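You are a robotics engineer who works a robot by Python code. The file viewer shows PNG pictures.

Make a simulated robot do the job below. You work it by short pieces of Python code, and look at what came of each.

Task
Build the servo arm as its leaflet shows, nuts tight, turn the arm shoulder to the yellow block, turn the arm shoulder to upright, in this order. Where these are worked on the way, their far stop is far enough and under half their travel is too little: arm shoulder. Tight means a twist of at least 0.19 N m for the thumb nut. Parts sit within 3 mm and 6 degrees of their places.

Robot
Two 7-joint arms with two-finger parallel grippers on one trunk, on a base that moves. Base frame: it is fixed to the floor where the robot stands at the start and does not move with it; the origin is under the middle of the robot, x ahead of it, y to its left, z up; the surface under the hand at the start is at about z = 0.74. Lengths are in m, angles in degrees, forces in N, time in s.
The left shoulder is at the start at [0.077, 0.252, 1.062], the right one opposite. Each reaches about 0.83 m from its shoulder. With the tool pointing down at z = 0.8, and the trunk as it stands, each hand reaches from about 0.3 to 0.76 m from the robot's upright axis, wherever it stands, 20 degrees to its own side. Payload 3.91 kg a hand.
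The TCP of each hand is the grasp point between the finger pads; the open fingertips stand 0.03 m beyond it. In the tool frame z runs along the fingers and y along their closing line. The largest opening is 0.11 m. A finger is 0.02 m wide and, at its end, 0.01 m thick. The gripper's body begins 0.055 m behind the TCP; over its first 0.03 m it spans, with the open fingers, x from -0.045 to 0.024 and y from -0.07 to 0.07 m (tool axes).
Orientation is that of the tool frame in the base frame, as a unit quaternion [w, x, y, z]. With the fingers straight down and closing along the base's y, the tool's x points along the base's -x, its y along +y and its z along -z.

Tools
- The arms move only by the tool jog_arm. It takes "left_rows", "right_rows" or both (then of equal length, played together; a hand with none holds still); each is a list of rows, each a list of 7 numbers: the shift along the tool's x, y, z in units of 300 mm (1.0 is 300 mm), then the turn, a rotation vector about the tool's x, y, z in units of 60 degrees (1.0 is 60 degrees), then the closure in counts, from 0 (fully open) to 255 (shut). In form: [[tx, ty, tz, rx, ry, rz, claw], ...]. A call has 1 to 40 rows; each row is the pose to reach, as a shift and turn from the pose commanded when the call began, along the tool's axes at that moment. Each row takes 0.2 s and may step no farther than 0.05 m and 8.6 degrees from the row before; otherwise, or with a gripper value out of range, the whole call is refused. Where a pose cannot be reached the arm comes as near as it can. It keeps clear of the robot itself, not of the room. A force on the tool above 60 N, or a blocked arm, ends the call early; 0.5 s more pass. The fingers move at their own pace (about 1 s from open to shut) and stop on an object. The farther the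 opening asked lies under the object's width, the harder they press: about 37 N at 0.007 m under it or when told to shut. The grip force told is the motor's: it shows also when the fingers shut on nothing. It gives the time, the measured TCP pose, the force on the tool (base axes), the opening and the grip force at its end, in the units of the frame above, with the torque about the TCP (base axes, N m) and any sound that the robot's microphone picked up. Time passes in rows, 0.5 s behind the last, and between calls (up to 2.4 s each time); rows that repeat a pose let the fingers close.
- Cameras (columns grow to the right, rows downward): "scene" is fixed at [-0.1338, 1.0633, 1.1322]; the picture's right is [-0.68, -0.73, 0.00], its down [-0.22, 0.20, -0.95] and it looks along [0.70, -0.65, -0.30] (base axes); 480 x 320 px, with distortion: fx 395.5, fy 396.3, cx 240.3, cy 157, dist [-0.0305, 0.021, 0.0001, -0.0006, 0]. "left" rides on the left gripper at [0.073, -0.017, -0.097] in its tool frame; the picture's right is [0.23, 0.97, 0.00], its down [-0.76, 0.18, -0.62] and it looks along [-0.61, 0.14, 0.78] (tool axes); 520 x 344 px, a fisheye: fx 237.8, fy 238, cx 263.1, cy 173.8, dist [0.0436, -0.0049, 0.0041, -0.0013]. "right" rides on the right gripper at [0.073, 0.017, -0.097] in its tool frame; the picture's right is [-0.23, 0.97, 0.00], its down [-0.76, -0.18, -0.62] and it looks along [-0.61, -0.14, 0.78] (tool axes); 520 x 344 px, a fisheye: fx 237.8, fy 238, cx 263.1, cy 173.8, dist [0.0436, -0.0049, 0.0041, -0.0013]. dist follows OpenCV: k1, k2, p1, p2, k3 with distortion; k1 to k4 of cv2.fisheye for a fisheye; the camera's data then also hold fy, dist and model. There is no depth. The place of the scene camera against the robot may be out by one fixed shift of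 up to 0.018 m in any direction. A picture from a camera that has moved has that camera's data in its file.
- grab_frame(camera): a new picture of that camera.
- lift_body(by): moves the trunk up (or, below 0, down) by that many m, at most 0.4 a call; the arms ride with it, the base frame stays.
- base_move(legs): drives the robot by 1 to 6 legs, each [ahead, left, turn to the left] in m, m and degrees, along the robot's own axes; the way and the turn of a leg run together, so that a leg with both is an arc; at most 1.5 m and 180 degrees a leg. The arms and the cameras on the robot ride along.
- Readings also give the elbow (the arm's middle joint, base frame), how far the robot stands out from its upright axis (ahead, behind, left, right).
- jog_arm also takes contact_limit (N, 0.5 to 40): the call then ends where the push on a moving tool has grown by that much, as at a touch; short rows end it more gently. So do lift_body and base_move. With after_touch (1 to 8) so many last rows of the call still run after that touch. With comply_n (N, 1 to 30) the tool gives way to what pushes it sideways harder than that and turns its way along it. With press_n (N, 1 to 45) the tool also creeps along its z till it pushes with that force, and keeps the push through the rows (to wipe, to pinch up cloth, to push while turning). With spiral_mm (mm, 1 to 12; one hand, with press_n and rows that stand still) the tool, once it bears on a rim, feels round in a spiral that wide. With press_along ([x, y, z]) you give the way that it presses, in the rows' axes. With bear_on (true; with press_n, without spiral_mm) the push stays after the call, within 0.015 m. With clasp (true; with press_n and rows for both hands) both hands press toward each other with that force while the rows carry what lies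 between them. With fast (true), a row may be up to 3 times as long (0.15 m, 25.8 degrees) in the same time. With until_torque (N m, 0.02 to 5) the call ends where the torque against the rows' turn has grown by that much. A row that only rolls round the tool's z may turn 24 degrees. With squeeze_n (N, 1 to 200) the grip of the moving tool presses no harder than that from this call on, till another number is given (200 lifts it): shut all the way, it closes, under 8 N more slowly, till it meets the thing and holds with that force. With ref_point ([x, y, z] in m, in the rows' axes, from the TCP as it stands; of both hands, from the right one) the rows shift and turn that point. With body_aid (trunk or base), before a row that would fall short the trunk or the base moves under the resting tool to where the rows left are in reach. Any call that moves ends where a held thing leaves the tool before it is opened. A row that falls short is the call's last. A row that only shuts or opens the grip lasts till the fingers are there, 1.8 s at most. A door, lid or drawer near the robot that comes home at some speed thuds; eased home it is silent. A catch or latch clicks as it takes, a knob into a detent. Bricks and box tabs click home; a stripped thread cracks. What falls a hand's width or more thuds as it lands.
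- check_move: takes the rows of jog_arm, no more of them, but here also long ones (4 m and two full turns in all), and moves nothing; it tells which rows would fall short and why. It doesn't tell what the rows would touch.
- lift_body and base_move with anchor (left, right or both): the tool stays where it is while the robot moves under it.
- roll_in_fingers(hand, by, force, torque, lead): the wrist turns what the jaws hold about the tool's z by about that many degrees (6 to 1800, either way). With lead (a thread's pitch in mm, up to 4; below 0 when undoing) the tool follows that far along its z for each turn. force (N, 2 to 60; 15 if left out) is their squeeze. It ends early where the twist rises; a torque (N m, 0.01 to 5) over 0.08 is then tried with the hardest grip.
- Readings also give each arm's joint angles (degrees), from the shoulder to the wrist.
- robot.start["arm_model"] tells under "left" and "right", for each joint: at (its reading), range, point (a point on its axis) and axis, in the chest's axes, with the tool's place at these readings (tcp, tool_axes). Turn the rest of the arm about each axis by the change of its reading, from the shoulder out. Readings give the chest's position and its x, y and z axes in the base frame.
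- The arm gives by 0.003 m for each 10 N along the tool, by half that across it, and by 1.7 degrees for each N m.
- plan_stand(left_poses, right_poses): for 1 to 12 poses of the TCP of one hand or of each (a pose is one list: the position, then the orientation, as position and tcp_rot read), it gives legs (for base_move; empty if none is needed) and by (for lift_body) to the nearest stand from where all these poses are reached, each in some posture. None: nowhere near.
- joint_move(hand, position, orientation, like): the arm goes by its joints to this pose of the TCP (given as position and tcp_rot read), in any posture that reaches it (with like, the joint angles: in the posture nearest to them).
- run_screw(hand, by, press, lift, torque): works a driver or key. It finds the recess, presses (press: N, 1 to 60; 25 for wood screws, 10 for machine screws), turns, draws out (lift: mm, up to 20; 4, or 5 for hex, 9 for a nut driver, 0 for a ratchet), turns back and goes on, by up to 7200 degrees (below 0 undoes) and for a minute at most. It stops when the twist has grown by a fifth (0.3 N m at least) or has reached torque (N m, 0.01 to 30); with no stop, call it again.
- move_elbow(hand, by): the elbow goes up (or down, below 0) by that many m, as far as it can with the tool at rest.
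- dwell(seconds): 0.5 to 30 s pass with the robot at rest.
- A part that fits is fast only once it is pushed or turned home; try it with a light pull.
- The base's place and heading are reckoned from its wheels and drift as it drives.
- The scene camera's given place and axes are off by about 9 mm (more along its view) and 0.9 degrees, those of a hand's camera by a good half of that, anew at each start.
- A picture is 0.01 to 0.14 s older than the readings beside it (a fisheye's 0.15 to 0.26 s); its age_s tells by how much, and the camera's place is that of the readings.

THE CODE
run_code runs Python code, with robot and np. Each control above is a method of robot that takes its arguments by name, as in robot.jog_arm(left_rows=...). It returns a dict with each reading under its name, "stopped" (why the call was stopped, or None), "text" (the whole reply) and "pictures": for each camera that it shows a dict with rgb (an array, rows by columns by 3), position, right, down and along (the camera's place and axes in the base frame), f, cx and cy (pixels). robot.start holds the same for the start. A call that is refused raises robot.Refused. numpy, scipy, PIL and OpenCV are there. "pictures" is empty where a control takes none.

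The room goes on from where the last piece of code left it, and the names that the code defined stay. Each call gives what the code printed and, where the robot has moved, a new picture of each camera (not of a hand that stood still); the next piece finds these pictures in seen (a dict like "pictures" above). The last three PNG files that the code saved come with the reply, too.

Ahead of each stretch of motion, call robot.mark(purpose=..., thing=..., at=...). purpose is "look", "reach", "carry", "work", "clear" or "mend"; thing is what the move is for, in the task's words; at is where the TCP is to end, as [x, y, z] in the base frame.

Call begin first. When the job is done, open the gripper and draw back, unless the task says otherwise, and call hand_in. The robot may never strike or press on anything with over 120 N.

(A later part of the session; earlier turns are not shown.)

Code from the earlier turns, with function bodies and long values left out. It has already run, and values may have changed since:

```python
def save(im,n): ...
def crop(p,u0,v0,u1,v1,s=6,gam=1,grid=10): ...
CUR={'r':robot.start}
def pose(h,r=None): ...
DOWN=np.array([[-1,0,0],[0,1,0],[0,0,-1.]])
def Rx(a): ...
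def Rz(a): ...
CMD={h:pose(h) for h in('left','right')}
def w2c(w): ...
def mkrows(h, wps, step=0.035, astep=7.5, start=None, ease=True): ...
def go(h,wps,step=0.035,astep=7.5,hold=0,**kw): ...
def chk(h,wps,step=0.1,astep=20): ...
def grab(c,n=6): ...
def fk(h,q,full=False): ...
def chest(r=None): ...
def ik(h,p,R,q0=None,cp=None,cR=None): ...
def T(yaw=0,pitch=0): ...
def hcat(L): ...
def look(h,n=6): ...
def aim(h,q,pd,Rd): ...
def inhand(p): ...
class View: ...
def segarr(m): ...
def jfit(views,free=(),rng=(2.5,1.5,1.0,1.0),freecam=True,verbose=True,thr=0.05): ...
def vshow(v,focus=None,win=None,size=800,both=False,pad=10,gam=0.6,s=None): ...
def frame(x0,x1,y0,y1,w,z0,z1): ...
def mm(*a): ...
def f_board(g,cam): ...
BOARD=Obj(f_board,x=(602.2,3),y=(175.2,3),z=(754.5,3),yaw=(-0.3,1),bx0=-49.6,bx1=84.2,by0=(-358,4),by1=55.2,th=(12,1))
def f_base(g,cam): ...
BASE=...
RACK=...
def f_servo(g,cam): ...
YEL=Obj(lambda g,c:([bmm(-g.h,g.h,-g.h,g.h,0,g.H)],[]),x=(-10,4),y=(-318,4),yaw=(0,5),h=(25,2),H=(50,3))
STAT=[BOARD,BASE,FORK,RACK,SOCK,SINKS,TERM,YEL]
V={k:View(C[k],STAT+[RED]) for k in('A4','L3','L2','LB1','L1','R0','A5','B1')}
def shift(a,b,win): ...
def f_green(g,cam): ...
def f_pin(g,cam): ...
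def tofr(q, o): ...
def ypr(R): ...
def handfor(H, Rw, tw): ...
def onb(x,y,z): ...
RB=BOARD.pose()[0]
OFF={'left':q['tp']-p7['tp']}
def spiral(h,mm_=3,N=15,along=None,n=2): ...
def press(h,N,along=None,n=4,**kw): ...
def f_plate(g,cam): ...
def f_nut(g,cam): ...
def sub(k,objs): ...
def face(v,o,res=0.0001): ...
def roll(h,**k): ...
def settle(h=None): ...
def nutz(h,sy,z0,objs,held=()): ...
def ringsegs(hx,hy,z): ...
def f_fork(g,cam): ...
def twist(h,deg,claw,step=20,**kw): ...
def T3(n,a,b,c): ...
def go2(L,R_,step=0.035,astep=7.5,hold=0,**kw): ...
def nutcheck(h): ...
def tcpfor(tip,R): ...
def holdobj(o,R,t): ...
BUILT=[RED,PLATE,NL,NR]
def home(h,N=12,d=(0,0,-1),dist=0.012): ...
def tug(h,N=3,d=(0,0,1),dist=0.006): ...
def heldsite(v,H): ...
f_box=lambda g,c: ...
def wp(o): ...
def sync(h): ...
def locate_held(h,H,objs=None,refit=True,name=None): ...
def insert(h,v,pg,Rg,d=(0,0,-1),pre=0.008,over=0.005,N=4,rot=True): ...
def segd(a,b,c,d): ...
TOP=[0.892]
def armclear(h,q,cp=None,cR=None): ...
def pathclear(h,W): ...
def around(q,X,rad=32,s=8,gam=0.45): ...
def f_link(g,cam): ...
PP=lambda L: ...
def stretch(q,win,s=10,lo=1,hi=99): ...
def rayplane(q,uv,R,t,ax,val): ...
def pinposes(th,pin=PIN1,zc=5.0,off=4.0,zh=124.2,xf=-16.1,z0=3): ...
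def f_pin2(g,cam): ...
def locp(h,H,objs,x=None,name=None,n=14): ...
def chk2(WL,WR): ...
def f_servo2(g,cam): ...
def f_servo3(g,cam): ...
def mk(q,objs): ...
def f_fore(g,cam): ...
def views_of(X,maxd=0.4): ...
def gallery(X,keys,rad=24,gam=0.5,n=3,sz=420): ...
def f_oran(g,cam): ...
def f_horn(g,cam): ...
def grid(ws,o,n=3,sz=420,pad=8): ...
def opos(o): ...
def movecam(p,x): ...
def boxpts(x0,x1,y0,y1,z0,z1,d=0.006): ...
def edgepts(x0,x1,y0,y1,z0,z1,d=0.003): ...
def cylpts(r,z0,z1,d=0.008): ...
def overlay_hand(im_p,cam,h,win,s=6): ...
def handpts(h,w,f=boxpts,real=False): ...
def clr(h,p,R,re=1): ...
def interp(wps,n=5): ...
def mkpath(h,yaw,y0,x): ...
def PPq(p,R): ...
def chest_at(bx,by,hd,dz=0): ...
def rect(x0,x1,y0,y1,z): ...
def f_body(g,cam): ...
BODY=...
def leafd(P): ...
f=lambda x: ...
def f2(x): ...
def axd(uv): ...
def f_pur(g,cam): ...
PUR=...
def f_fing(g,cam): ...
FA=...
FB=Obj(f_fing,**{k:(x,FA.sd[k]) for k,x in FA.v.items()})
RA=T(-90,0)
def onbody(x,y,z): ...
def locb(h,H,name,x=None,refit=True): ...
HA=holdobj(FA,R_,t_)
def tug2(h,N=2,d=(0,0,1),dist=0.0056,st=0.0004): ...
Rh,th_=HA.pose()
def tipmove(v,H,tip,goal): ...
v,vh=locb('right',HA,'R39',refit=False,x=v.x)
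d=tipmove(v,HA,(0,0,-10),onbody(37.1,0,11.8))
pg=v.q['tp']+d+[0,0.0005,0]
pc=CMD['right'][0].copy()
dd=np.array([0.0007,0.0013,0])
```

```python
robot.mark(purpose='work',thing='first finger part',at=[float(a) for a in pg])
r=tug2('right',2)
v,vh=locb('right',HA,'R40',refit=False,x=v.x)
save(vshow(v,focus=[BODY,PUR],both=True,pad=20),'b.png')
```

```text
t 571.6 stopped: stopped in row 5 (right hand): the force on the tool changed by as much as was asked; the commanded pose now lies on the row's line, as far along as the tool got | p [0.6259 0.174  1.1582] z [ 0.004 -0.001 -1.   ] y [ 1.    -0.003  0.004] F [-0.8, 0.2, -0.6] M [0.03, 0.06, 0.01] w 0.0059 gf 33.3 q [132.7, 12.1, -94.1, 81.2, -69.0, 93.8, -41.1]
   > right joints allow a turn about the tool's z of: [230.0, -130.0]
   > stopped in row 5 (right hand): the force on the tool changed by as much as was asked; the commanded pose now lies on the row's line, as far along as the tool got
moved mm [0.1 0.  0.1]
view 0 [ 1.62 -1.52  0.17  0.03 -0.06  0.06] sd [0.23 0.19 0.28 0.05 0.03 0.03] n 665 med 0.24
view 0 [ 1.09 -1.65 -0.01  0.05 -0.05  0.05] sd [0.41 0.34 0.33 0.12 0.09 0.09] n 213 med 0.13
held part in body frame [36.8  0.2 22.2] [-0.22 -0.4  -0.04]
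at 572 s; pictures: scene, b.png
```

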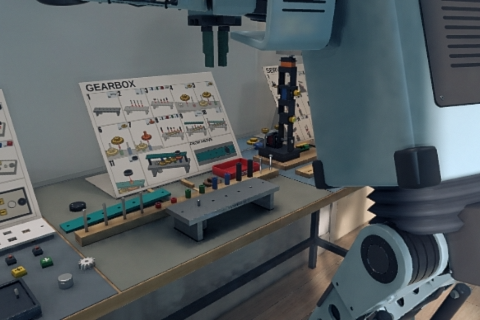

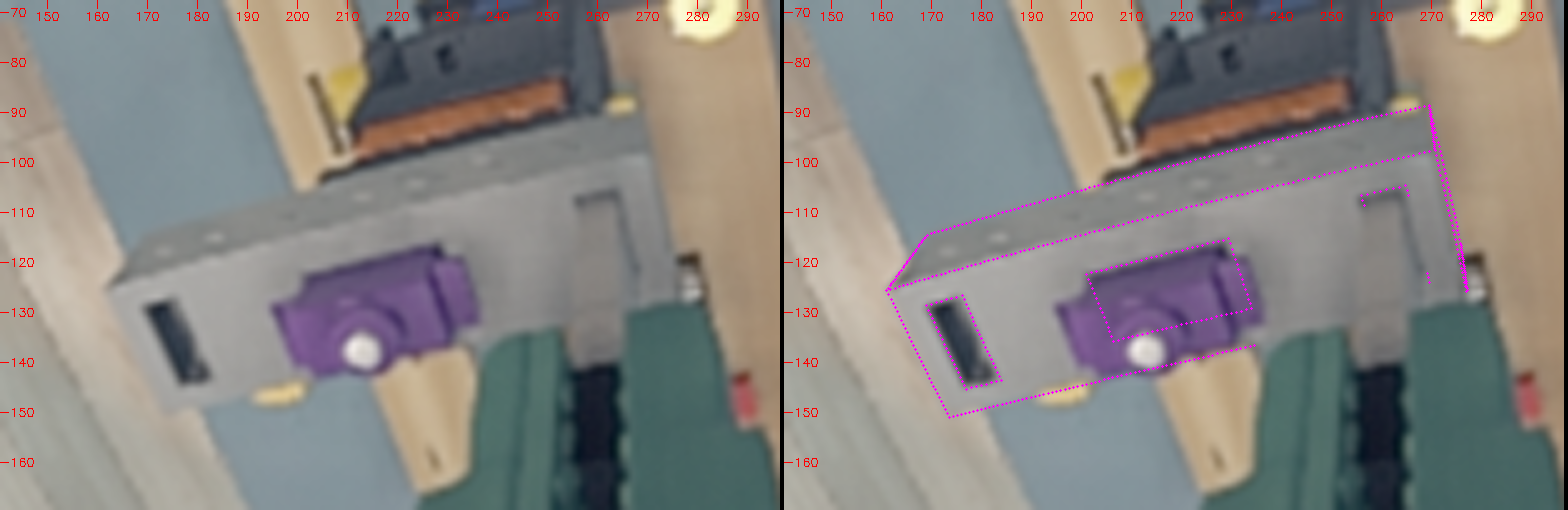

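```python
FA.parent=BODY; FA.set(x=(37.1,.3),y=(0,.3),z=(22,.7),yaw=0,pitch=0,roll=0); BUILT.append(FA); TOP[0]=1.152
gBf=tcpfor(opos(FB)+[0,0,0.0645-0.021],RA)
pc,Rc=CMD['right']
WR=[(pc+[0,0,0.03],None,None,0.015),([0.60,0.09,1.19],RA,w2c(0.022)),([0.51,-0.12,0.99],RA,None),(gBf+[-0.002,0,0.036],RA,None)]
chk('right',WR+[(gBf,RA,None)])
robot.mark(purpose='clear',thing='first finger part',at=[float(a) for a in WR[0][0]])
r=go('right',[(pc,None,w2c(0.018))],hold=1)
robot.mark(purpose='reach',thing='second finger part',at=[float(a) for a in gBf])
r=go('right',WR,hold=2)
p=look('right',10); v=View(p,[FB,RACK,BOARD,YEL],sig=(2.5,2.5,1.5,.25,.25,.25),x=V['R36'].x); jfit([v],rng=(4,2.5,1.5,1)); V['R41']=v
save(vshow(v,focus=[FB],both=True,pad=15),'b.png')
```

```text
every row is in reach
t 572.4 stopped: None | p [0.6259 0.174  1.1581] z [ 0.004 -0.001 -1.   ] y [ 1.    -0.003  0.004] F [-0.7, 0.6, 0.0] M [0.0, -0.01, 0.03] w 0.0181 gf 0.1 q [132.7, 12.1, -94.1, 81.1, -69.0, 93.8, -41.1]
   > right joints allow a turn about the tool's z of: [230.0, -130.0]
t 576.8 stopped: None | p [ 0.4887 -0.1787  0.8595] z [ 0.006  0.    -1.   ] y [1.    0.    0.006] F [0.5, 0.9, 0.0] M [-0.01, -0.01, -0.03] w 0.0217 gf 0.0 q [105.8, 60.7, -109.3, 93.1, -93.7, 66.8, -76.5]
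   > right joints allow a turn about the tool's z of: [250.0, -90.0]
view 0 [ 2.7   0.08 -3.62  0.13  0.19 -0.21] sd [0.23 0.27 0.16 0.05 0.06 0.08] n 448 med 0.14
at 577 s; pictures: scene, right, b.png
```

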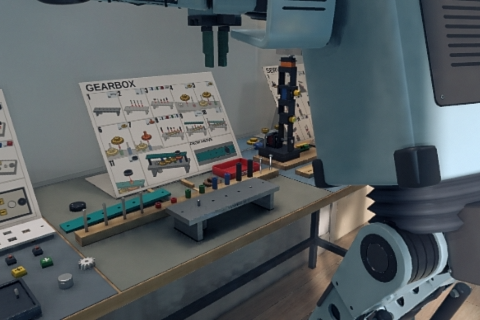

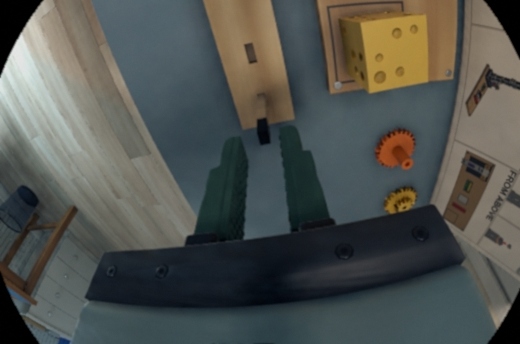

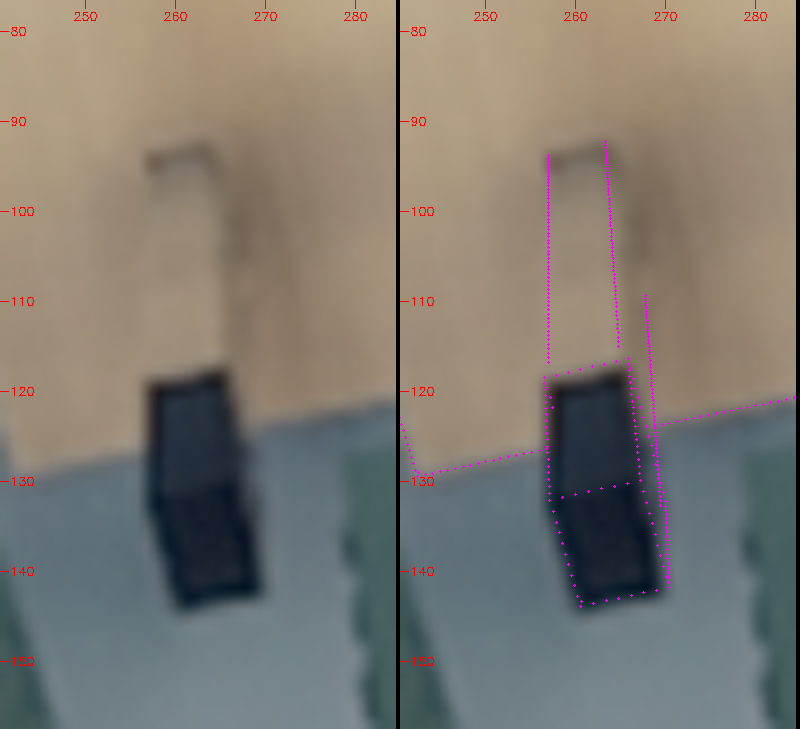

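```python
pc,Rc=aim('right',v.q,gBf,RA); print(gBf,pc)
r=go('right',[(pc+[0,0,0.012],Rc,None,0.02),(pc,Rc,w2c(0.016),0.012)],hold=1)
r=go('right',[(pc,Rc,255)],squeeze_n=12)
r=go('right',[(pc,Rc,255)],squeeze_n=32,hold=1)
p=look('right',12); v=View(p,[RACK,BOARD,YEL],sig=(2,2,1.5,.25,.25,.25),x=v.x); jfit([v],rng=(3,2,1.5,1)); V['R42']=v
R_,t_=tofr(v.q,FB); HB2=holdobj(FB,R_,t_); print(HB2.v); HB2.set(y=0.0,pitch=0,roll=0,yaw=90)
vh=View(inhand(p),[HB2]); save(vshow(vh,focus=[HB2],both=True,pad=15),'a.png')
gB2,RB2=handfor(HB2,BODY.pose()[0],onbody(-37.1,0,21.9)); print(gB2)
WR=[(pc+[0,0,0.022],Rc,None,0.011),([0.50,-0.12,0.98],RB2,None),([0.53,0.04,1.16],RB2,None),(gB2+[-0.004,-0.035,0.03],RB2,None),(gB2+[0,0,0.018],RB2,None,0.02)]
rows,_=mkrows('right',WR+[(gB2,RB2,None)],0.1,20); txt=robot.check_move(right_rows=rows)['text']; print(txt)
if 'every row' in txt and 0.005<r['right_gripper_width']<0.007:
    robot.mark(purpose='carry',thing='second finger part',at=[float(a) for a in gB2])
    r=go('right',WR,hold=2)
    v,vh=locb('right',HB2,'R43',refit=False,x=V['R38'].x)
    save(vshow(v,focus=[BODY,PUR],both=True,pad=20),'b.png'); save(vshow(vh,focus=[HB2],both=True,pad=20),'c.png')
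```

```text
[ 0.49030365 -0.18020261  0.8255    ] [ 0.48858921 -0.18130032  0.82894805]
t 577.7 stopped: None | p [ 0.4881 -0.1801  0.828 ] z [-0.001  0.007 -1.   ] y [ 1.    -0.003 -0.001] F [-0.2, -0.2, -0.9] M [0.03, -0.01, 0.0] w 0.0162 gf 0.0 q [102.0, 58.6, -109.5, 89.5, -94.0, 63.6, -77.6]
   > right joints allow a turn about the tool's z of: [250.0, -90.0]
t 578.7 stopped: None | p [ 0.4881 -0.1801  0.8281] z [-0.001  0.007 -1.   ] y [ 1.    -0.003 -0.001] F [-0.3, -0.3, 0.4] M [-0.02, 0.03, 0.0] w 0.0067 gf 9.2 q [102.0, 58.6, -109.5, 89.5, -94.0, 63.6, -77.6]
   > right joints allow a turn about the tool's z of: [250.0, -90.0]
t 579.2 stopped: None | p [ 0.4881 -0.1801  0.8281] z [-0.001  0.007 -1.   ] y [ 1.    -0.003 -0.001] F [-0.4, -1.1, 1.2] M [-0.03, 0.02, -0.03] w 0.006 gf 32.5 q [102.0, 58.6, -109.5, 89.5, -94.0, 63.6, -77.6]
   > right joints allow a turn about the tool's z of: [250.0, -90.0]
view 0 [ 1.94  0.54 -0.24  0.12 -0.01 -0.21] sd [0.18 0.23 0.14 0.06 0.06 0.08] n 449 med 0.15
{'x': 0.5506511422194392, 'y': -0.5584408065211183, 'z': -75.02143819529786, 'yaw': 90.69, 'pitch': 0.29, 'roll': -0.22, 'H': 64.48856132858612, 'z1': 47.83074702619825, 't': 2.835544938058861, 'tt': 3.365514257702937, 'w0': 8.424935925213418, 'w3': 7.3548182894748315, 'w2': 6.586514462941478, 'w1': 4.636093311624816}
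[0.55386623 0.17546068 1.16168906]
every row is in reach
t 583.8 stopped: None | p [0.5536 0.177  1.1807] z [ 0.003  0.006 -1.   ] y [ 1.    -0.011  0.003] F [-0.1, 0.6, -0.4] M [0.01, 0.01, 0.0] w 0.006 gf 32.6 q [135.9, 19.7, -91.4, 97.8, -64.8, 93.6, -30.8]
   > right joints allow a turn about the tool's z of: [230.0, -140.0]
view 0 [ 2.09 -0.54 -0.46 -0.01 -0.01 -0.27] sd [0.11 0.11 0.17 0.04 0.02 0.02] n 826 med 0.24
view 0 [ 2.04 -0.59 -0.22  0.03 -0.02 -0.29] sd [0.4  0.35 0.29 0.13 0.1  0.09] n 236 med 0.13
held part in body frame [-35.7   2.   40.1] [-0.41 -0.12  0.15]
at 584 s; pictures: scene, right, a.png, b.png, c.png
```

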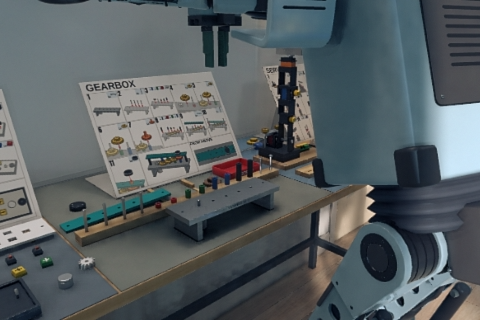

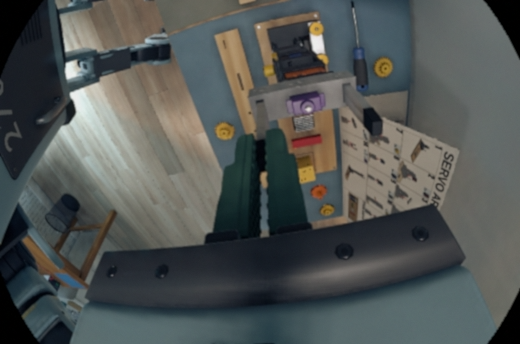

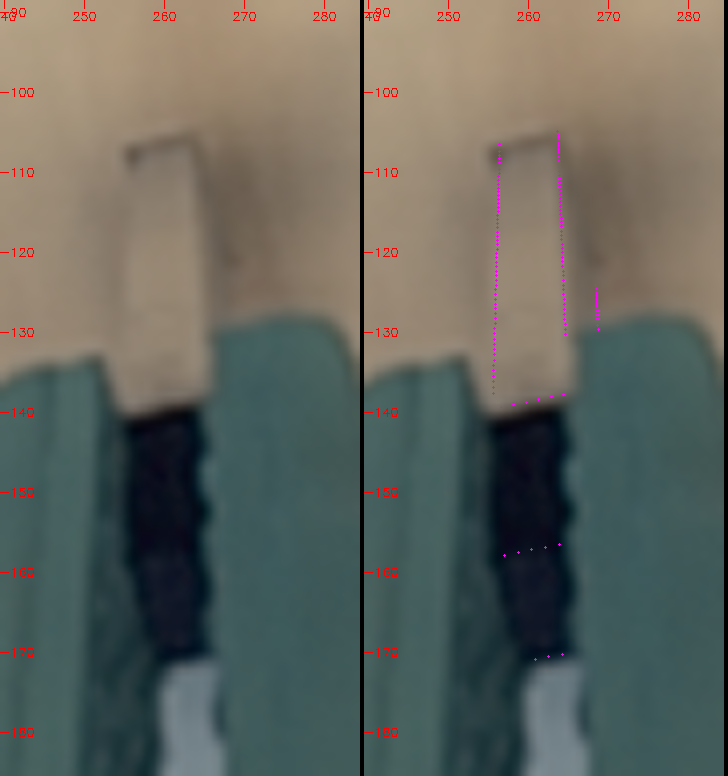

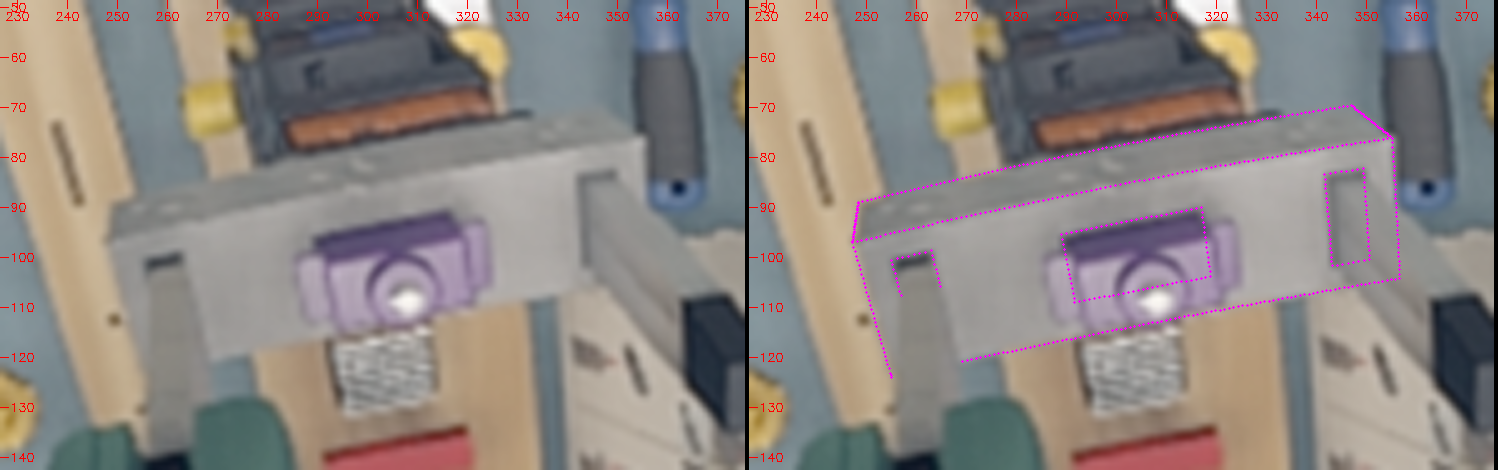

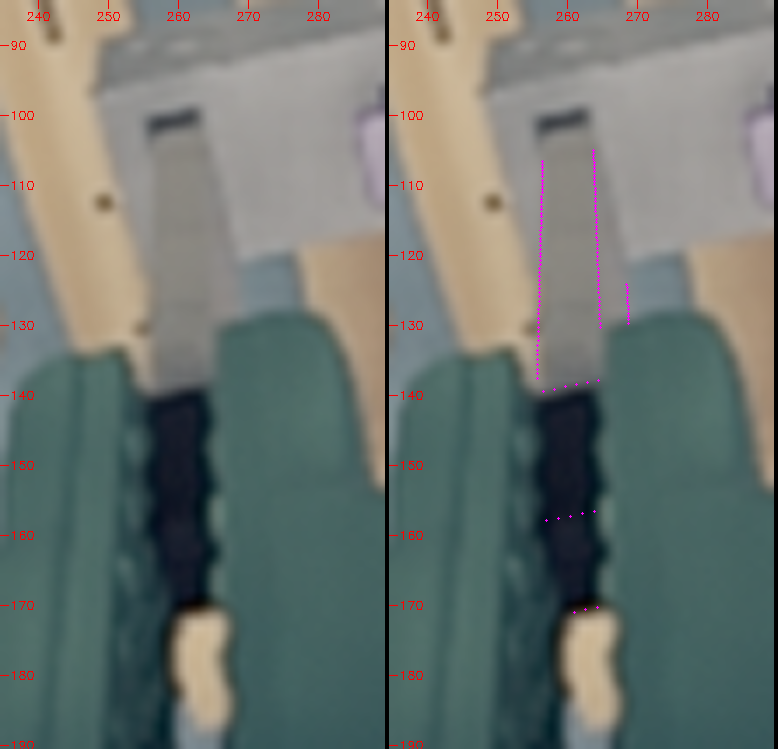

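```python
d=tipmove(v,HB2,(0,0,-10),onbody(-37.1,0.2,11.8)); print(d)
pc=CMD['right'][0]+d
r=go('right',[(pc+[0,0,0.0125],None,None,0.003)],hold=2)
v,vh=locb('right',HB2,'R44',refit=False,x=v.x)
d=tipmove(v,HB2,(0,0,-10),onbody(-37.1,0.2,11.8)); print(d)
save(hcat([stretch(v.q,(240,88,280,138),14,1,99),vshow(v,win=(240,88,280,138),s=14)]),'a.png')
```

```text
[-0.00145296 -0.00183815 -0.01828351]
t 584.9 stopped: None | p [0.5506 0.1755 1.1745] z [ 0.003  0.006 -1.   ] y [ 1.    -0.011  0.003] F [0.0, 0.9, 0.0] M [0.0, -0.01, 0.0] w 0.006 gf 32.8 q [135.4, 20.2, -91.7, 98.7, -65.3, 93.1, -30.6]
   > right joints allow a turn about the tool's z of: [230.0, -140.0]
view 0 [ 1.34  0.86 -0.72  0.01 -0.16 -0.08] sd [0.11 0.1  0.15 0.04 0.02 0.02] n 879 med 0.24
view 0 [ 1.21  0.85 -0.49  0.05 -0.15 -0.11] sd [0.39 0.34 0.28 0.12 0.1  0.09] n 239 med 0.13
held part in body frame [-37.4  -0.   35.4] [-0.37 -0.21  0.23]
[ 0.00025702  0.00017536 -0.01357195]
at 585 s; pictures: scene, right, a.png
```

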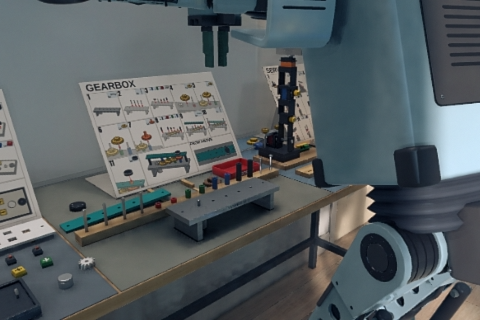

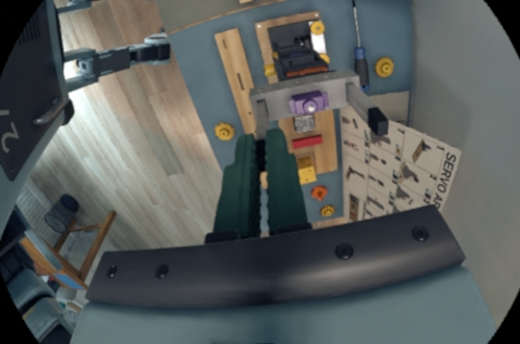

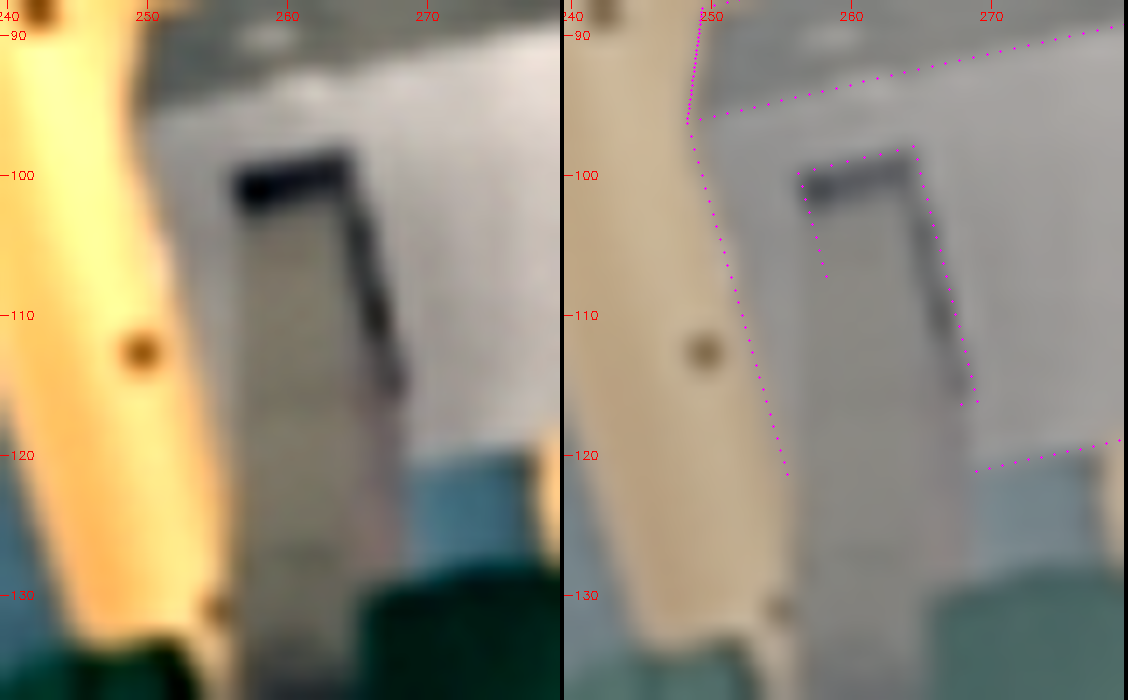

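```python
pg=v.q['tp']+d; pc=CMD['right'][0]+d+[0.0001,0.0002,0]
r=go('right',[(pc+[0,0,0.011],None,None,0.003),(pc-[0,0,0.006],None,None,0.003)],contact_limit=4)
print('from goal',np.round((pose('right')[0]+OFF['right']-pg)*1e3,1))
if 'snap' in r['text']:
    robot.mark(purpose='work',thing='second finger part',at=[float(a) for a in pg])
    r=tug2('right',2)
v,vh=locb('right',HB2,'R45',refit=False,x=v.x)
save(vshow(v,focus=[BODY,PUR],both=True,pad=20),'b.png')
```

```text
t 586.8 stopped: stopped in row 7 (right hand): the force on the tool changed by as much as was asked; the commanded pose now lies on the row's line, as far along as the tool got | p [0.5518 0.1747 1.1614] z [ 0.001  0.004 -1.   ] y [ 1.    -0.011  0.001] F [-0.2, -0.3, -0.2] M [-0.01, 0.02, 0.03] w 0.006 gf 32.4 q [134.2, 20.3, -92.2, 99.8, -66.5, 92.0, -30.0]
   > right joints allow a turn about the tool's z of: [230.0, -140.0]
   > heard: snap
   > stopped in row 7 (right hand): the force on the tool changed by as much as was asked; the commanded pose now lies on the row's line, as far along as the tool got
from goal [ 0.9 -1.   0.5]
t 588.0 stopped: stopped in row 4 (right hand): the force on the tool changed by as much as was asked; the commanded pose now lies on the row's line, as far along as the tool got | p [0.5523 0.1744 1.1615] z [-0.001  0.004 -1.   ] y [ 1.    -0.011 -0.001] F [0.2, 0.4, -0.5] M [0.05, 0.04, 0.0] w 0.006 gf 31.9 q [134.2, 20.2, -92.2, 99.6, -66.5, 92.1, -30.2]
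   > right joints allow a turn about the tool's z of: [230.0, -140.0]
   > stopped in row 4 (right hand): the force on the tool changed by as much as was asked; the commanded pose now lies on the row's line, as far along as the tool got
moved mm [ 0.5 -0.3  0.1]
view 0 [ 0.57 -0.08 -0.48 -0.01 -0.13 -0.02] sd [0.1  0.1  0.13 0.04 0.02 0.02] n 881 med 0.25
view 0 [ 0.46 -0.12 -0.2   0.1  -0.13 -0.05] sd [0.38 0.32 0.25 0.13 0.1  0.09] n 237 med 0.13
held part in body frame [-37.    0.6  22.2] [-0.27 -0.1   0.22]
at 588 s; pictures: scene, right, b.png
```

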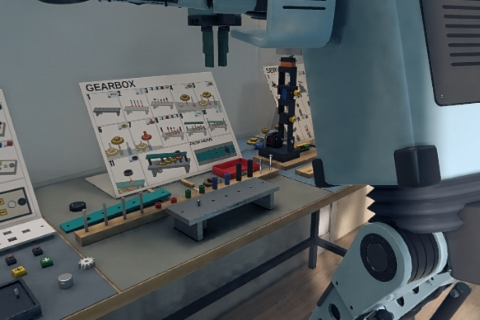

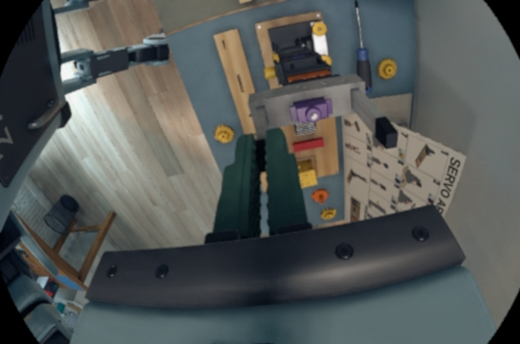

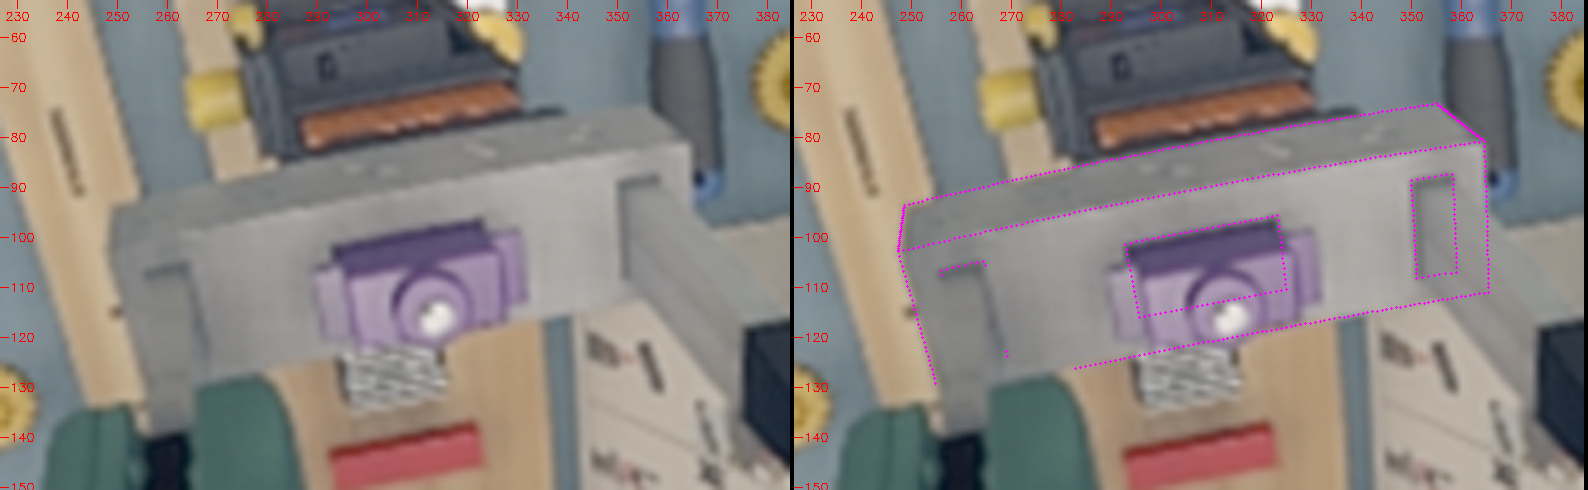

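```python
FB.parent=BODY; FB.set(x=(-37.1,.3),y=(0,.3),z=(22,.7),yaw=0,pitch=0,roll=0); BUILT.append(FB)
print(BASE.v)
Rb_,tb_=BOARD.pose()
for k,uv in(('R11b',(248.2,56.8)),('R12',(244.8,55.0))):
    for x_ in(-24,-26): print(k,rayplane(V[k].q,uv,Rb_,tb_,0,x_))
print(YEL.v,YEL.parent is BOARD)
for o in BUILT[:7]:
    bs,sg=o.build(np.array([0.4,0,1.2])); P=segarr((bs,sg)).reshape(-1,3); P=(P-tb_)@Rb_*1e3; print(np.round(P.min(0)),np.round(P.max(0)))
ZA=57.0
def arcpose(th,zg,rel,yaw,depth=8):
    # grip on the link at height zg, hand coming from +y, rel = angle between hand and the tower's axis
    R=RB@(T(-90,rel) if yaw==-90 else T(90,-rel)); c=onb(0,0,zg); g=tcpfor(c+R[:,2]*depth*1e-3,R); A=onb(0,0,ZA); Q=RB@Rx(th)@RB.T
    return A+Q@(g-A),Q@R
cp,cR=chest()
for h,q00 in(('left',[100,40,-80,110,60,-60,0]),('right',[130,10,-95,80,-70,90,-40])):
  for yaw in(-90,90):
    for rel in(45,70,90):
        q0=np.array(q00,float); 
        if yaw==90: q0[6]+=180*(1 if h=='right' else -1)*0.9
        out=[]
        for th in(0,30,60,90,97):
            q0,e=ik(h,*arcpose(th,163,rel,yaw),q0=q0); out.append((q0.astype(int).tolist(),e))
        print(h,yaw,rel,out[0],out[2],out[-1])
```

```text
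{'px0': np.float64(-27.161691205314003), 'px1': np.float64(75.68156825220437), 'phy': np.float64(39.90789631636304), 'ph': np.float64(27.798822131791535), 'kx0': np.float64(20.869551925364796), 'kx1': np.float64(23.626706391725417), 'khy': np.float64(13.746401450986907), 'ktop': np.float64(70.71419633720775), 'qx': np.float64(52.05130590526009), 'qhx': np.float64(18.857292188122738), 'qhy': np.float64(10.457806975560828), 'qw': np.float64(2.817714100081532), 'qh': np.float64(9.517627303648135), 'sx': np.float64(56.41659217008107), 'sy': np.float64(28.78064639951767), 'sr': np.float64(2.1611006477305392)}
R11b [-24.          -0.41029735  57.47491376]
R11b [-26.          -0.22367811  58.08358498]
R12 [-24.          -0.17247222  57.75880676]
R12 [-26.           0.04517751  58.38440784]
{'x': np.float64(-10.147483751192139), 'y': np.float64(-317.3445275979558), 'yaw': np.float64(4.007037625902623), 'h': np.float64(24.44527366986242), 'H': np.float64(48.58578846652938)} True
[ 28. -10.  28.] [70. 10. 76.]
[ 45. -41.  68.] [68. 41. 76.]
[44. 16. 77.] [69. 41. 88.]
[ 44. -41.  79.] [ 69. -17.  90.]
[  -5. -136.    9.] [ 25. -74.  21.]
[ -12. -204.    0.] [  32. -167.   20.]
[ -27. -252.    2.] [  48. -231.   16.]
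left -90 45 ([84, 32, -82, 110, 62, -47, 8], 0.0) ([95, -22, -90, 37, 74, -95, -10], 12.5) ([85, -22, -90, 39, 59, -106, -10], 125.5)
left -90 70 ([72, 39, -80, 109, 60, -16, -3], 0.0) ([94, -3, -90, 68, 75, -75, 2], 0.0) ([87, -22, -90, 37, 65, -93, -10], 61.8)
left -90 90 ([72, 38, -90, 101, 50, 17, 5], 0.0) ([94, 9, -95, 84, 71, -51, 8], 0.0) ([88, -22, -90, 34, 70, -83, -12], 10.5)
left 90 45 ([87, 33, -85, 110, 62, -45, -171], 0.0) ([104, -17, -108, 54, 90, -84, -171], 42.9) ([92, -22, -104, 44, 76, -101, -171], 135.9)
left 90 70 ([78, 39, -88, 109, 52, -12, -171], 0.0) ([107, -4, -109, 71, 90, -61, -171], 10.8) ([96, -22, -110, 45, 84, -85, -171], 77.9)
left 90 90 ([70, 38, -88, 101, 44, 15, -171], 0.0) ([96, 9, -97, 84, 72, -50, -171], 0.0) ([100, -18, -116, 52, 90, -69, -171], 40.8)
right -90 45 ([118, -14, -124, 77, -91, 99, -22], 0.0) ([106, 31, -106, 89, -80, 63, -56], 0.0) ([80, 32, -85, 61, -51, 68, -101], 0.0)
right -90 70 ([110, -22, -130, 68, -100, 114, -23], 19.4) ([110, 20, -111, 91, -97, 76, -37], 0.0) ([91, 33, -96, 78, -75, 60, -74], 0.0)
right -90 90 ([111, -22, -137, 72, -104, 114, -23], 72.7) ([113, 7, -120, 87, -101, 87, -28], 0.0) ([101, 27, -109, 84, -90, 62, -52], 0.0)
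right 90 45 ([118, -14, -124, 77, -91, 99, 158], 0.0) ([106, 31, -106, 89, -80, 63, 124], 0.0) ([80, 32, -85, 61, -51, 68, 79], 0.0)
right 90 70 ([110, -22, -130, 69, -100, 114, 157], 19.3) ([110, 20, -111, 91, -97, 76, 143], 0.0) ([91, 33, -96, 78, -75, 60, 106], 0.0)
right 90 90 ([111, -22, -137, 72, -104, 114, 157], 72.7) ([113, 7, -120, 87, -101, 87, 152], 0.0) ([101, 27, -110, 84, -90, 61, 128], 0.0)
at 588 s; pictures: none, as the robot has not moved
```

```python
ZA=57.7
bx0,by0,hd0=CUR['r']['robot x, y, heading']; cp,cR=chest()
def chest_at(bx,by,hd): 
    Q=Rz(hd-hd0); return np.array([bx,by,0])+Q@(cp-np.array([bx0,by0,0])), Q@cR
for st in[(0.145,0.25,-20.6),(0.13,0.22,-20.6),(0.11,0.20,-20.6),(0.15,0.20,-20.6)]:
    c1,R1=chest_at(*st); print(st)
    for rel in(70,80):
        q0=np.array([80,50,-80,110,60,-50,0.]); out=[]
        for th in(0,15,30,60,90,100):
            q0,e=ik('left',*arcpose(th,163,rel,-90),q0=q0,cp=c1,cR=R1); p_,R_,pts=fk('left',q0,True); out.append((q0.astype(int).tolist(),e,np.round(c1+R1@pts[3],2).tolist()))
        print('  ',rel); [print('      ',o) for o in (out[0],out[2],out[4],out[5])]
```

```text
(0.145, 0.25, -20.6)
   70
       ([53, 53, -58, 114, 98, -24, -46], 0.0, [0.49, 0.66, 1.02])
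       ([71, 37, -65, 112, 65, -60, -6], 0.0, [0.55, 0.56, 1.03])
       ([86, -8, -86, 52, 63, -101, -9], 0.0, [0.53, 0.29, 1.07])
       ([85, -22, -90, 26, 61, -102, -19], 0.3, [0.48, 0.23, 1.07])
   80
       ([33, 42, -34, 110, 106, -34, -65], 0.0, [0.43, 0.64, 0.95])
       ([52, 33, -45, 112, 63, -61, -19], 0.0, [0.49, 0.56, 0.96])
       ([77, -2, -70, 65, 50, -103, -10], 0.0, [0.53, 0.33, 1.02])
       ([79, -10, -74, 49, 48, -105, -14], 0.0, [0.51, 0.29, 1.04])
(0.13, 0.22, -20.6)
   70
       ([46, 54, -47, 113, 105, -30, -55], 0.0, [0.45, 0.64, 1.01])
       ([66, 40, -58, 112, 67, -62, -12], 0.0, [0.52, 0.55, 1.02])
       ([84, -2, -83, 59, 61, -104, -9], 0.0, [0.53, 0.3, 1.05])
       ([84, -13, -87, 40, 59, -105, -16], 0.0, [0.49, 0.24, 1.06])
   80
       ([29, 42, -26, 109, 109, -41, -69], 0.0, [0.4, 0.62, 0.95])
       ([49, 36, -40, 113, 67, -62, -24], 0.0, [0.47, 0.55, 0.96])
       ([75, 3, -68, 70, 49, -104, -11], 0.0, [0.52, 0.33, 1.01])
       ([77, -4, -72, 57, 47, -107, -14], 0.0, [0.51, 0.29, 1.02])
(0.11, 0.2, -20.6)
   70
       ([42, 54, -40, 110, 109, -36, -60], 0.0, [0.42, 0.63, 1.01])
       ([64, 42, -54, 110, 71, -63, -17], 0.0, [0.5, 0.54, 1.02])
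       ([84, 1, -81, 60, 59, -104, -12], 0.0, [0.52, 0.29, 1.05])
       ([84, -9, -85, 42, 57, -106, -17], 0.0, [0.49, 0.24, 1.06])
   80
       ([29, 41, -22, 105, 112, -46, -72], 0.0, [0.38, 0.59, 0.95])
       ([49, 38, -38, 110, 71, -62, -28], 0.0, [0.45, 0.54, 0.97])
       ([76, 6, -67, 71, 49, -104, -14], 0.0, [0.51, 0.33, 1.02])
       ([78, -1, -71, 58, 47, -106, -16], 0.0, [0.5, 0.29, 1.03])
(0.15, 0.2, -20.6)
   70
       ([41, 59, -45, 117, 106, -28, -57], 0.0, [0.46, 0.65, 1.03])
       ([61, 43, -55, 118, 66, -63, -11], 0.0, [0.53, 0.55, 1.01])
       ([81, 2, -80, 69, 59, -107, -5], 0.0, [0.55, 0.3, 1.04])
       ([82, -6, -85, 55, 57, -110, -9], 0.0, [0.53, 0.26, 1.04])
   80
       ([23, 44, -22, 113, 110, -41, -70], 0.0, [0.4, 0.61, 0.95])
       ([44, 38, -36, 118, 66, -63, -23], 0.0, [0.47, 0.55, 0.96])
       ([71, 6, -66, 79, 47, -108, -9], 0.0, [0.53, 0.33, 1.0])
       ([73, 0, -70, 67, 45, -111, -10], 0.0, [0.53, 0.3, 1.0])
at 588 s; pictures: none, as the robot has not moved
```

```python
pc,Rc=CMD['right']
WR=[(pc+[0,0,0.028],None,None,0.014),([0.49,0.09,1.17],RA,w2c(0.03)),([0.439,0.0325,0.99],RA,None)]
rows,_=mkrows('right',WR,0.05,10); txt=robot.check_move(right_rows=rows)['text']; print(txt); pathclear('right',WR)
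if 'every row' in txt:
    robot.mark(purpose='clear',thing='second finger part',at=[0.439,0.0325,0.99])
    r=go('right',[(pc,None,w2c(0.018))],hold=1)
    r=go('right',WR)
    robot.mark(purpose='reach',thing='arm shoulder',at=[0.50,0.348,1.08])
    r=robot.base_move(legs=[[0.0265,-0.153,0]]); CUR['r']=r; print(r['text']); sync('left'); sync('right')
    p=look('left',10); v=View(p,STAT+BUILT,sig=(6,6,2,.4,.25,.25),x=V['L44'].x); jfit([v],rng=(5,3,2,1.2,1)); V['L45']=v
    save(vshow(v,win=(0,0,520,344),size=1040),'a.png')
    p=look('right',10); v=View(p,STAT+BUILT,sig=(6,6,2,.4,.25,.25),x=V['R45'].x); jfit([v],rng=(5,3,2,1.2,1)); V['R46']=v
    save(vshow(v,win=(0,0,520,344),size=1040),'b.png')
    S4=grab('scene',20); save(crop(S4,240,10,380,180,6,gam=0.7),'c.png')
```

```text
every row is in reach
[0.552 0.174 1.19 ] [136.  20. -91.  97. -64.  95. -31.] 0.0 [0.309 0.168] [ 0.368 -0.072  1.337]
[0.49 0.09 1.17] [136.  38. -91. 114. -65.  95. -33.] 0.0 [0.372 0.19 ] [ 0.3   -0.149  1.319]
[0.439 0.032 0.99 ] [ 120.   54. -105.  131.  -90.   81.  -34.] 0.0 [0.397 0.16 ] [ 0.242 -0.203  1.227]
t 588.8 stopped: None | p [0.5521 0.1746 1.1615] z [ 0.006 -0.003 -1.   ] y [ 1.    -0.011  0.006] F [-0.1, -0.6, -0.1] M [-0.01, -0.04, 0.04] w 0.0179 gf 0.0 q [134.3, 20.2, -92.3, 99.9, -66.8, 92.0, -29.9]
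   > right joints allow a turn about the tool's z of: [230.0, -140.0]
t 591.6 stopped: None | p [0.4416 0.0325 0.9908] z [ 0.004 -0.004 -1.   ] y [1.    0.006 0.004] F [-0.1, 0.0, -0.8] M [0.0, 0.0, 0.01] w 0.0304 gf 0.1 q [119.3, 53.5, -104.3, 130.3, -90.4, 81.4, -34.4]
   > right joints allow a turn about the tool's z of: [200.0, -130.0]
time: 593.8
left_position: [0.5049, 0.3484, 1.0803]
left_tcp_rot: [-0.001, 1.0, -0.001, -0.002]
left_ft_force: [0.2, -0.4, -0.1]
left_moment: [-0.03, 0.02, -0.02]
left_gripper_width: 0.0262
left_finger_force: 0.0
left_joint angles: [116.6, 66.7, -79.3, 143.7, 105.5, -97.8, -81.4]
left_elbow: [0.52, 0.6507, 1.2207]
right_position: [0.4129, -0.1182, 0.9924]
right_tcp_rot: [0.003, 0.706, 0.708, 0.0]
right_ft_force: [-0.5, 0.5, 0.2]
right_moment: [-0.01, 0.01, 0.0]
right_gripper_width: 0.0304
right_finger_force: 0.0
right_joint angles: [119.3, 53.4, -104.2, 130.3, -90.4, 81.4, -34.3]
right_elbow: [0.2148, -0.3531, 1.228]
trunk travel left (down, up): [-0.455, 0.059]
robot x, y, heading: [0.1437, 0.2089, -20.4]
stands out: [0.428, 0.28, 0.612, 0.571]
chest position: [0.1665, 0.2019, 1.2046]
chest axes: [[0.882, -0.3274, -0.339], [0.3478, 0.9376, -0.0008], [0.3181, -0.1172, 0.9408]]
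view 0 [ 0.44 -1.97  0.76  0.01 -0.3   0.11] sd [0.13 0.2  0.1  0.04 0.02 0.03] n 959 med 0.24
view 0 [ 3.34 -4.23 -1.16  0.16  0.15 -0.04] sd [0.66 0.89 0.61 0.09 0.11 0.13] n 365 med 0.12
at 594 s; pictures: scene, right, left, a.png, b.png, c.png
```

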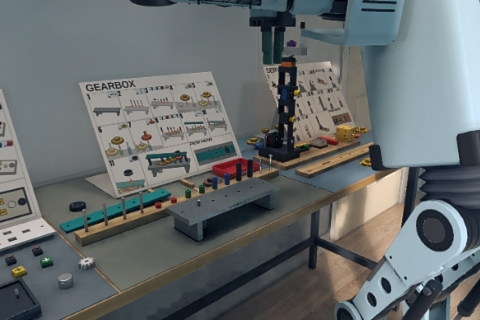

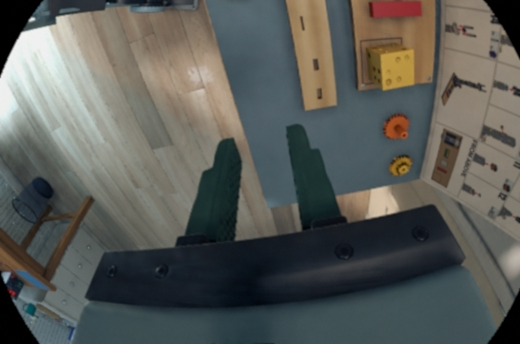

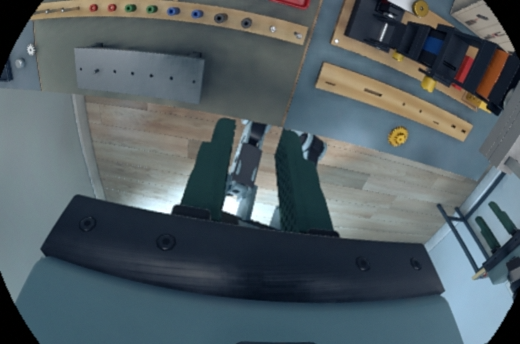

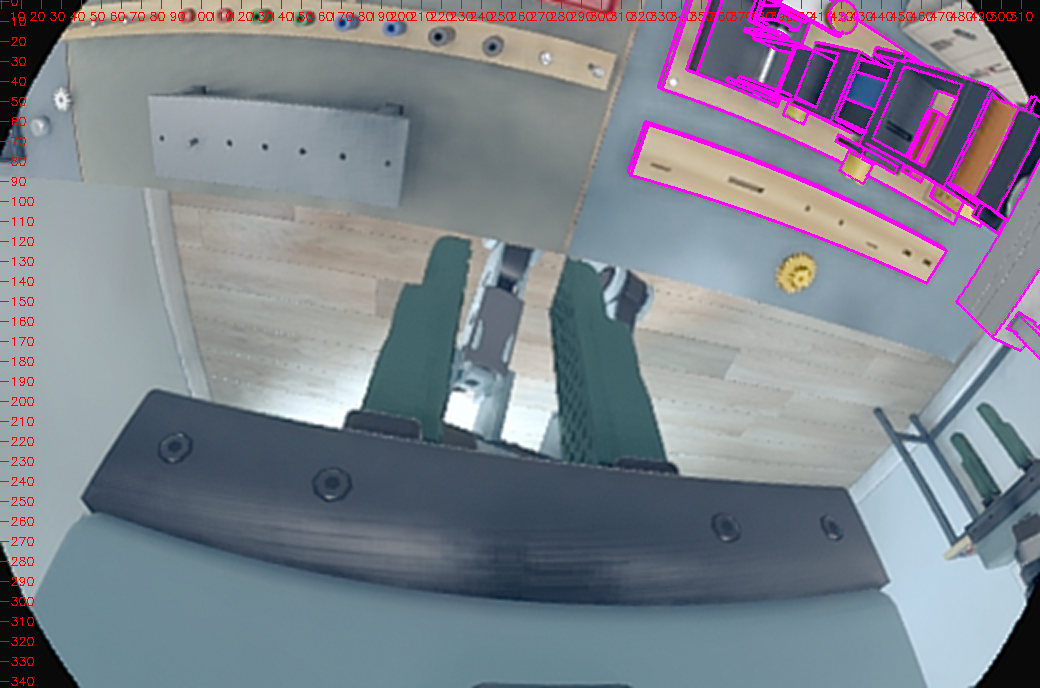

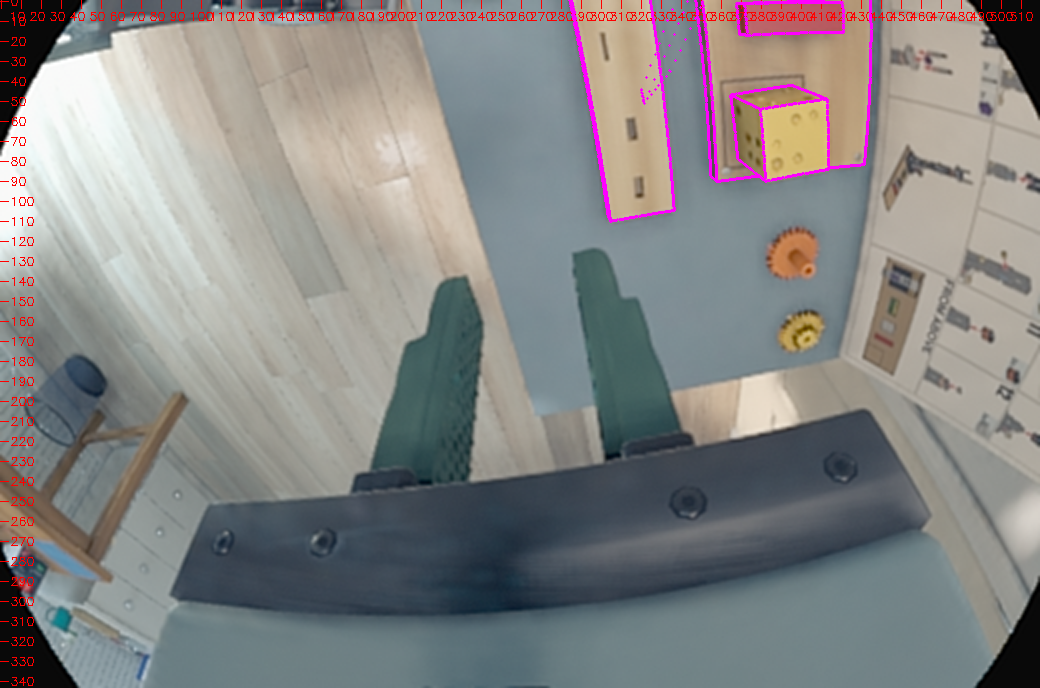

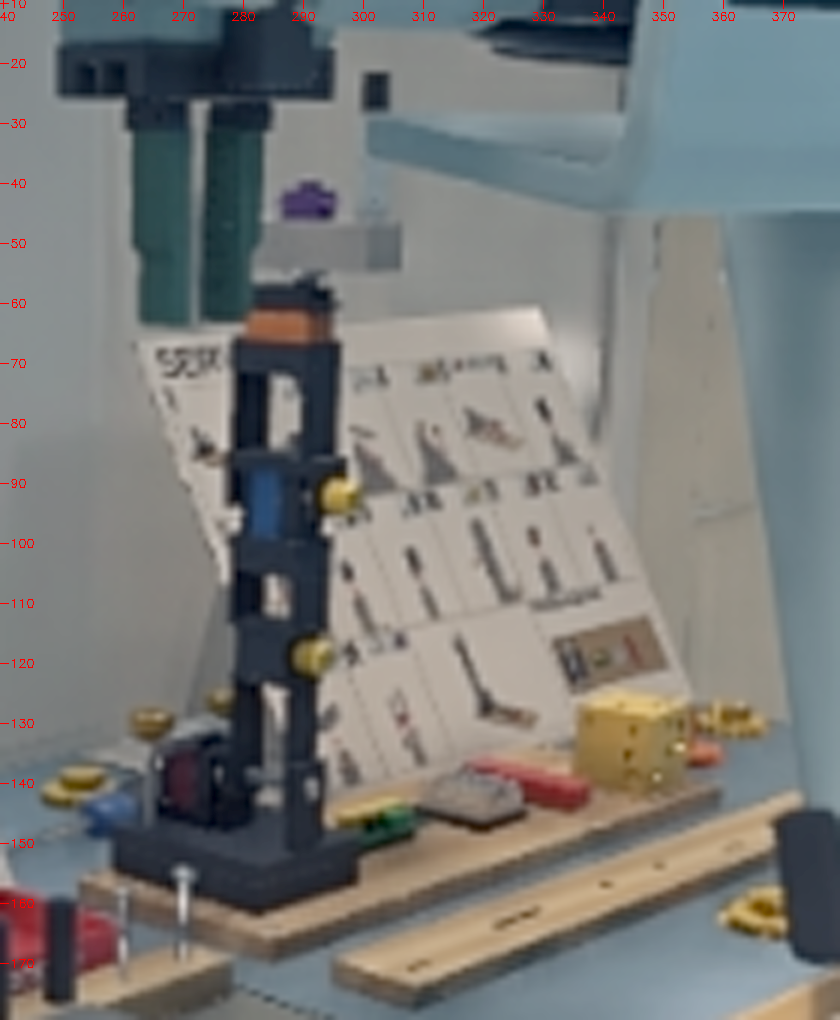

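```python
REL=80; g0,R0g=arcpose(0,163,REL,-90); pre=g0-R0g[:,2]*0.045
WA=[([0.555,0.34,1.02],T(-135,35),w2c(0.05)),([0.598,0.29,0.955],T(-95,72),w2c(0.064)),(pre,R0g,None)]
Warc=[(*arcpose(t,163,REL,-90),None) for t in(0,15,30,45,60,75,90,100)]
pathclear('left',WA+Warc); chk('left',WA+Warc,step=0.05,astep=10)
```

```text
[0.555 0.34  1.02 ] [103.  76. -86. 122. 120. -76. -72.] 0.0 [0.345 0.189] [0.484 0.69  1.186]
[0.598 0.29  0.955] [  72.   78.  -82.  116.  161.  -31. -104.] 0.0 [0.345 0.234] [0.458 0.703 1.14 ]
[0.601 0.239 0.93 ] [  50.   67.  -62.  113.  163.  -25. -110.] 0.0 [0.345 0.191] [0.459 0.678 1.071]
[0.601 0.195 0.922] [  55.   60.  -68.  111.  159.  -20. -107.] 0.0 [0.341 0.145] [0.479 0.647 1.048]
[0.601 0.166 0.924] [  98.   57. -112.  115.  159.   -5.  -93.] 0.0 [0.32  0.106] [0.549 0.61  1.145]
[0.601 0.138 0.918] [ 92.  51. -98. 115.  74. -26.  -5.] 0.0 [0.304 0.052] [0.562 0.58  1.122]
[0.601 0.112 0.905] [  98.   40. -100.  111.   73.  -42.    4.] 0.0 [ 0.259 -0.016] [0.589 0.518 1.136]
[0.601 0.091 0.885] [ 102.   29. -103.  102.   77.  -55.    7.] 0.0 [ 0.204 -0.057] [0.602 0.454 1.149]
[0.601 0.075 0.861] [ 103.   17. -106.   90.   82.  -67.    5.] 0.0 [ 0.135 -0.055] [0.599 0.385 1.151]
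[0.601 0.066 0.834] [ 101.    5. -109.   74.   87.  -78.    2.] 0.0 [ 0.07  -0.049] [0.58  0.318 1.137]
[0.601 0.064 0.814] [  98.   -3. -112.   62.   89.  -86.   -3.] 0.0 [ 0.036 -0.032] [0.558 0.277 1.119]
every row is in reach
at 594 s; pictures: scene
```

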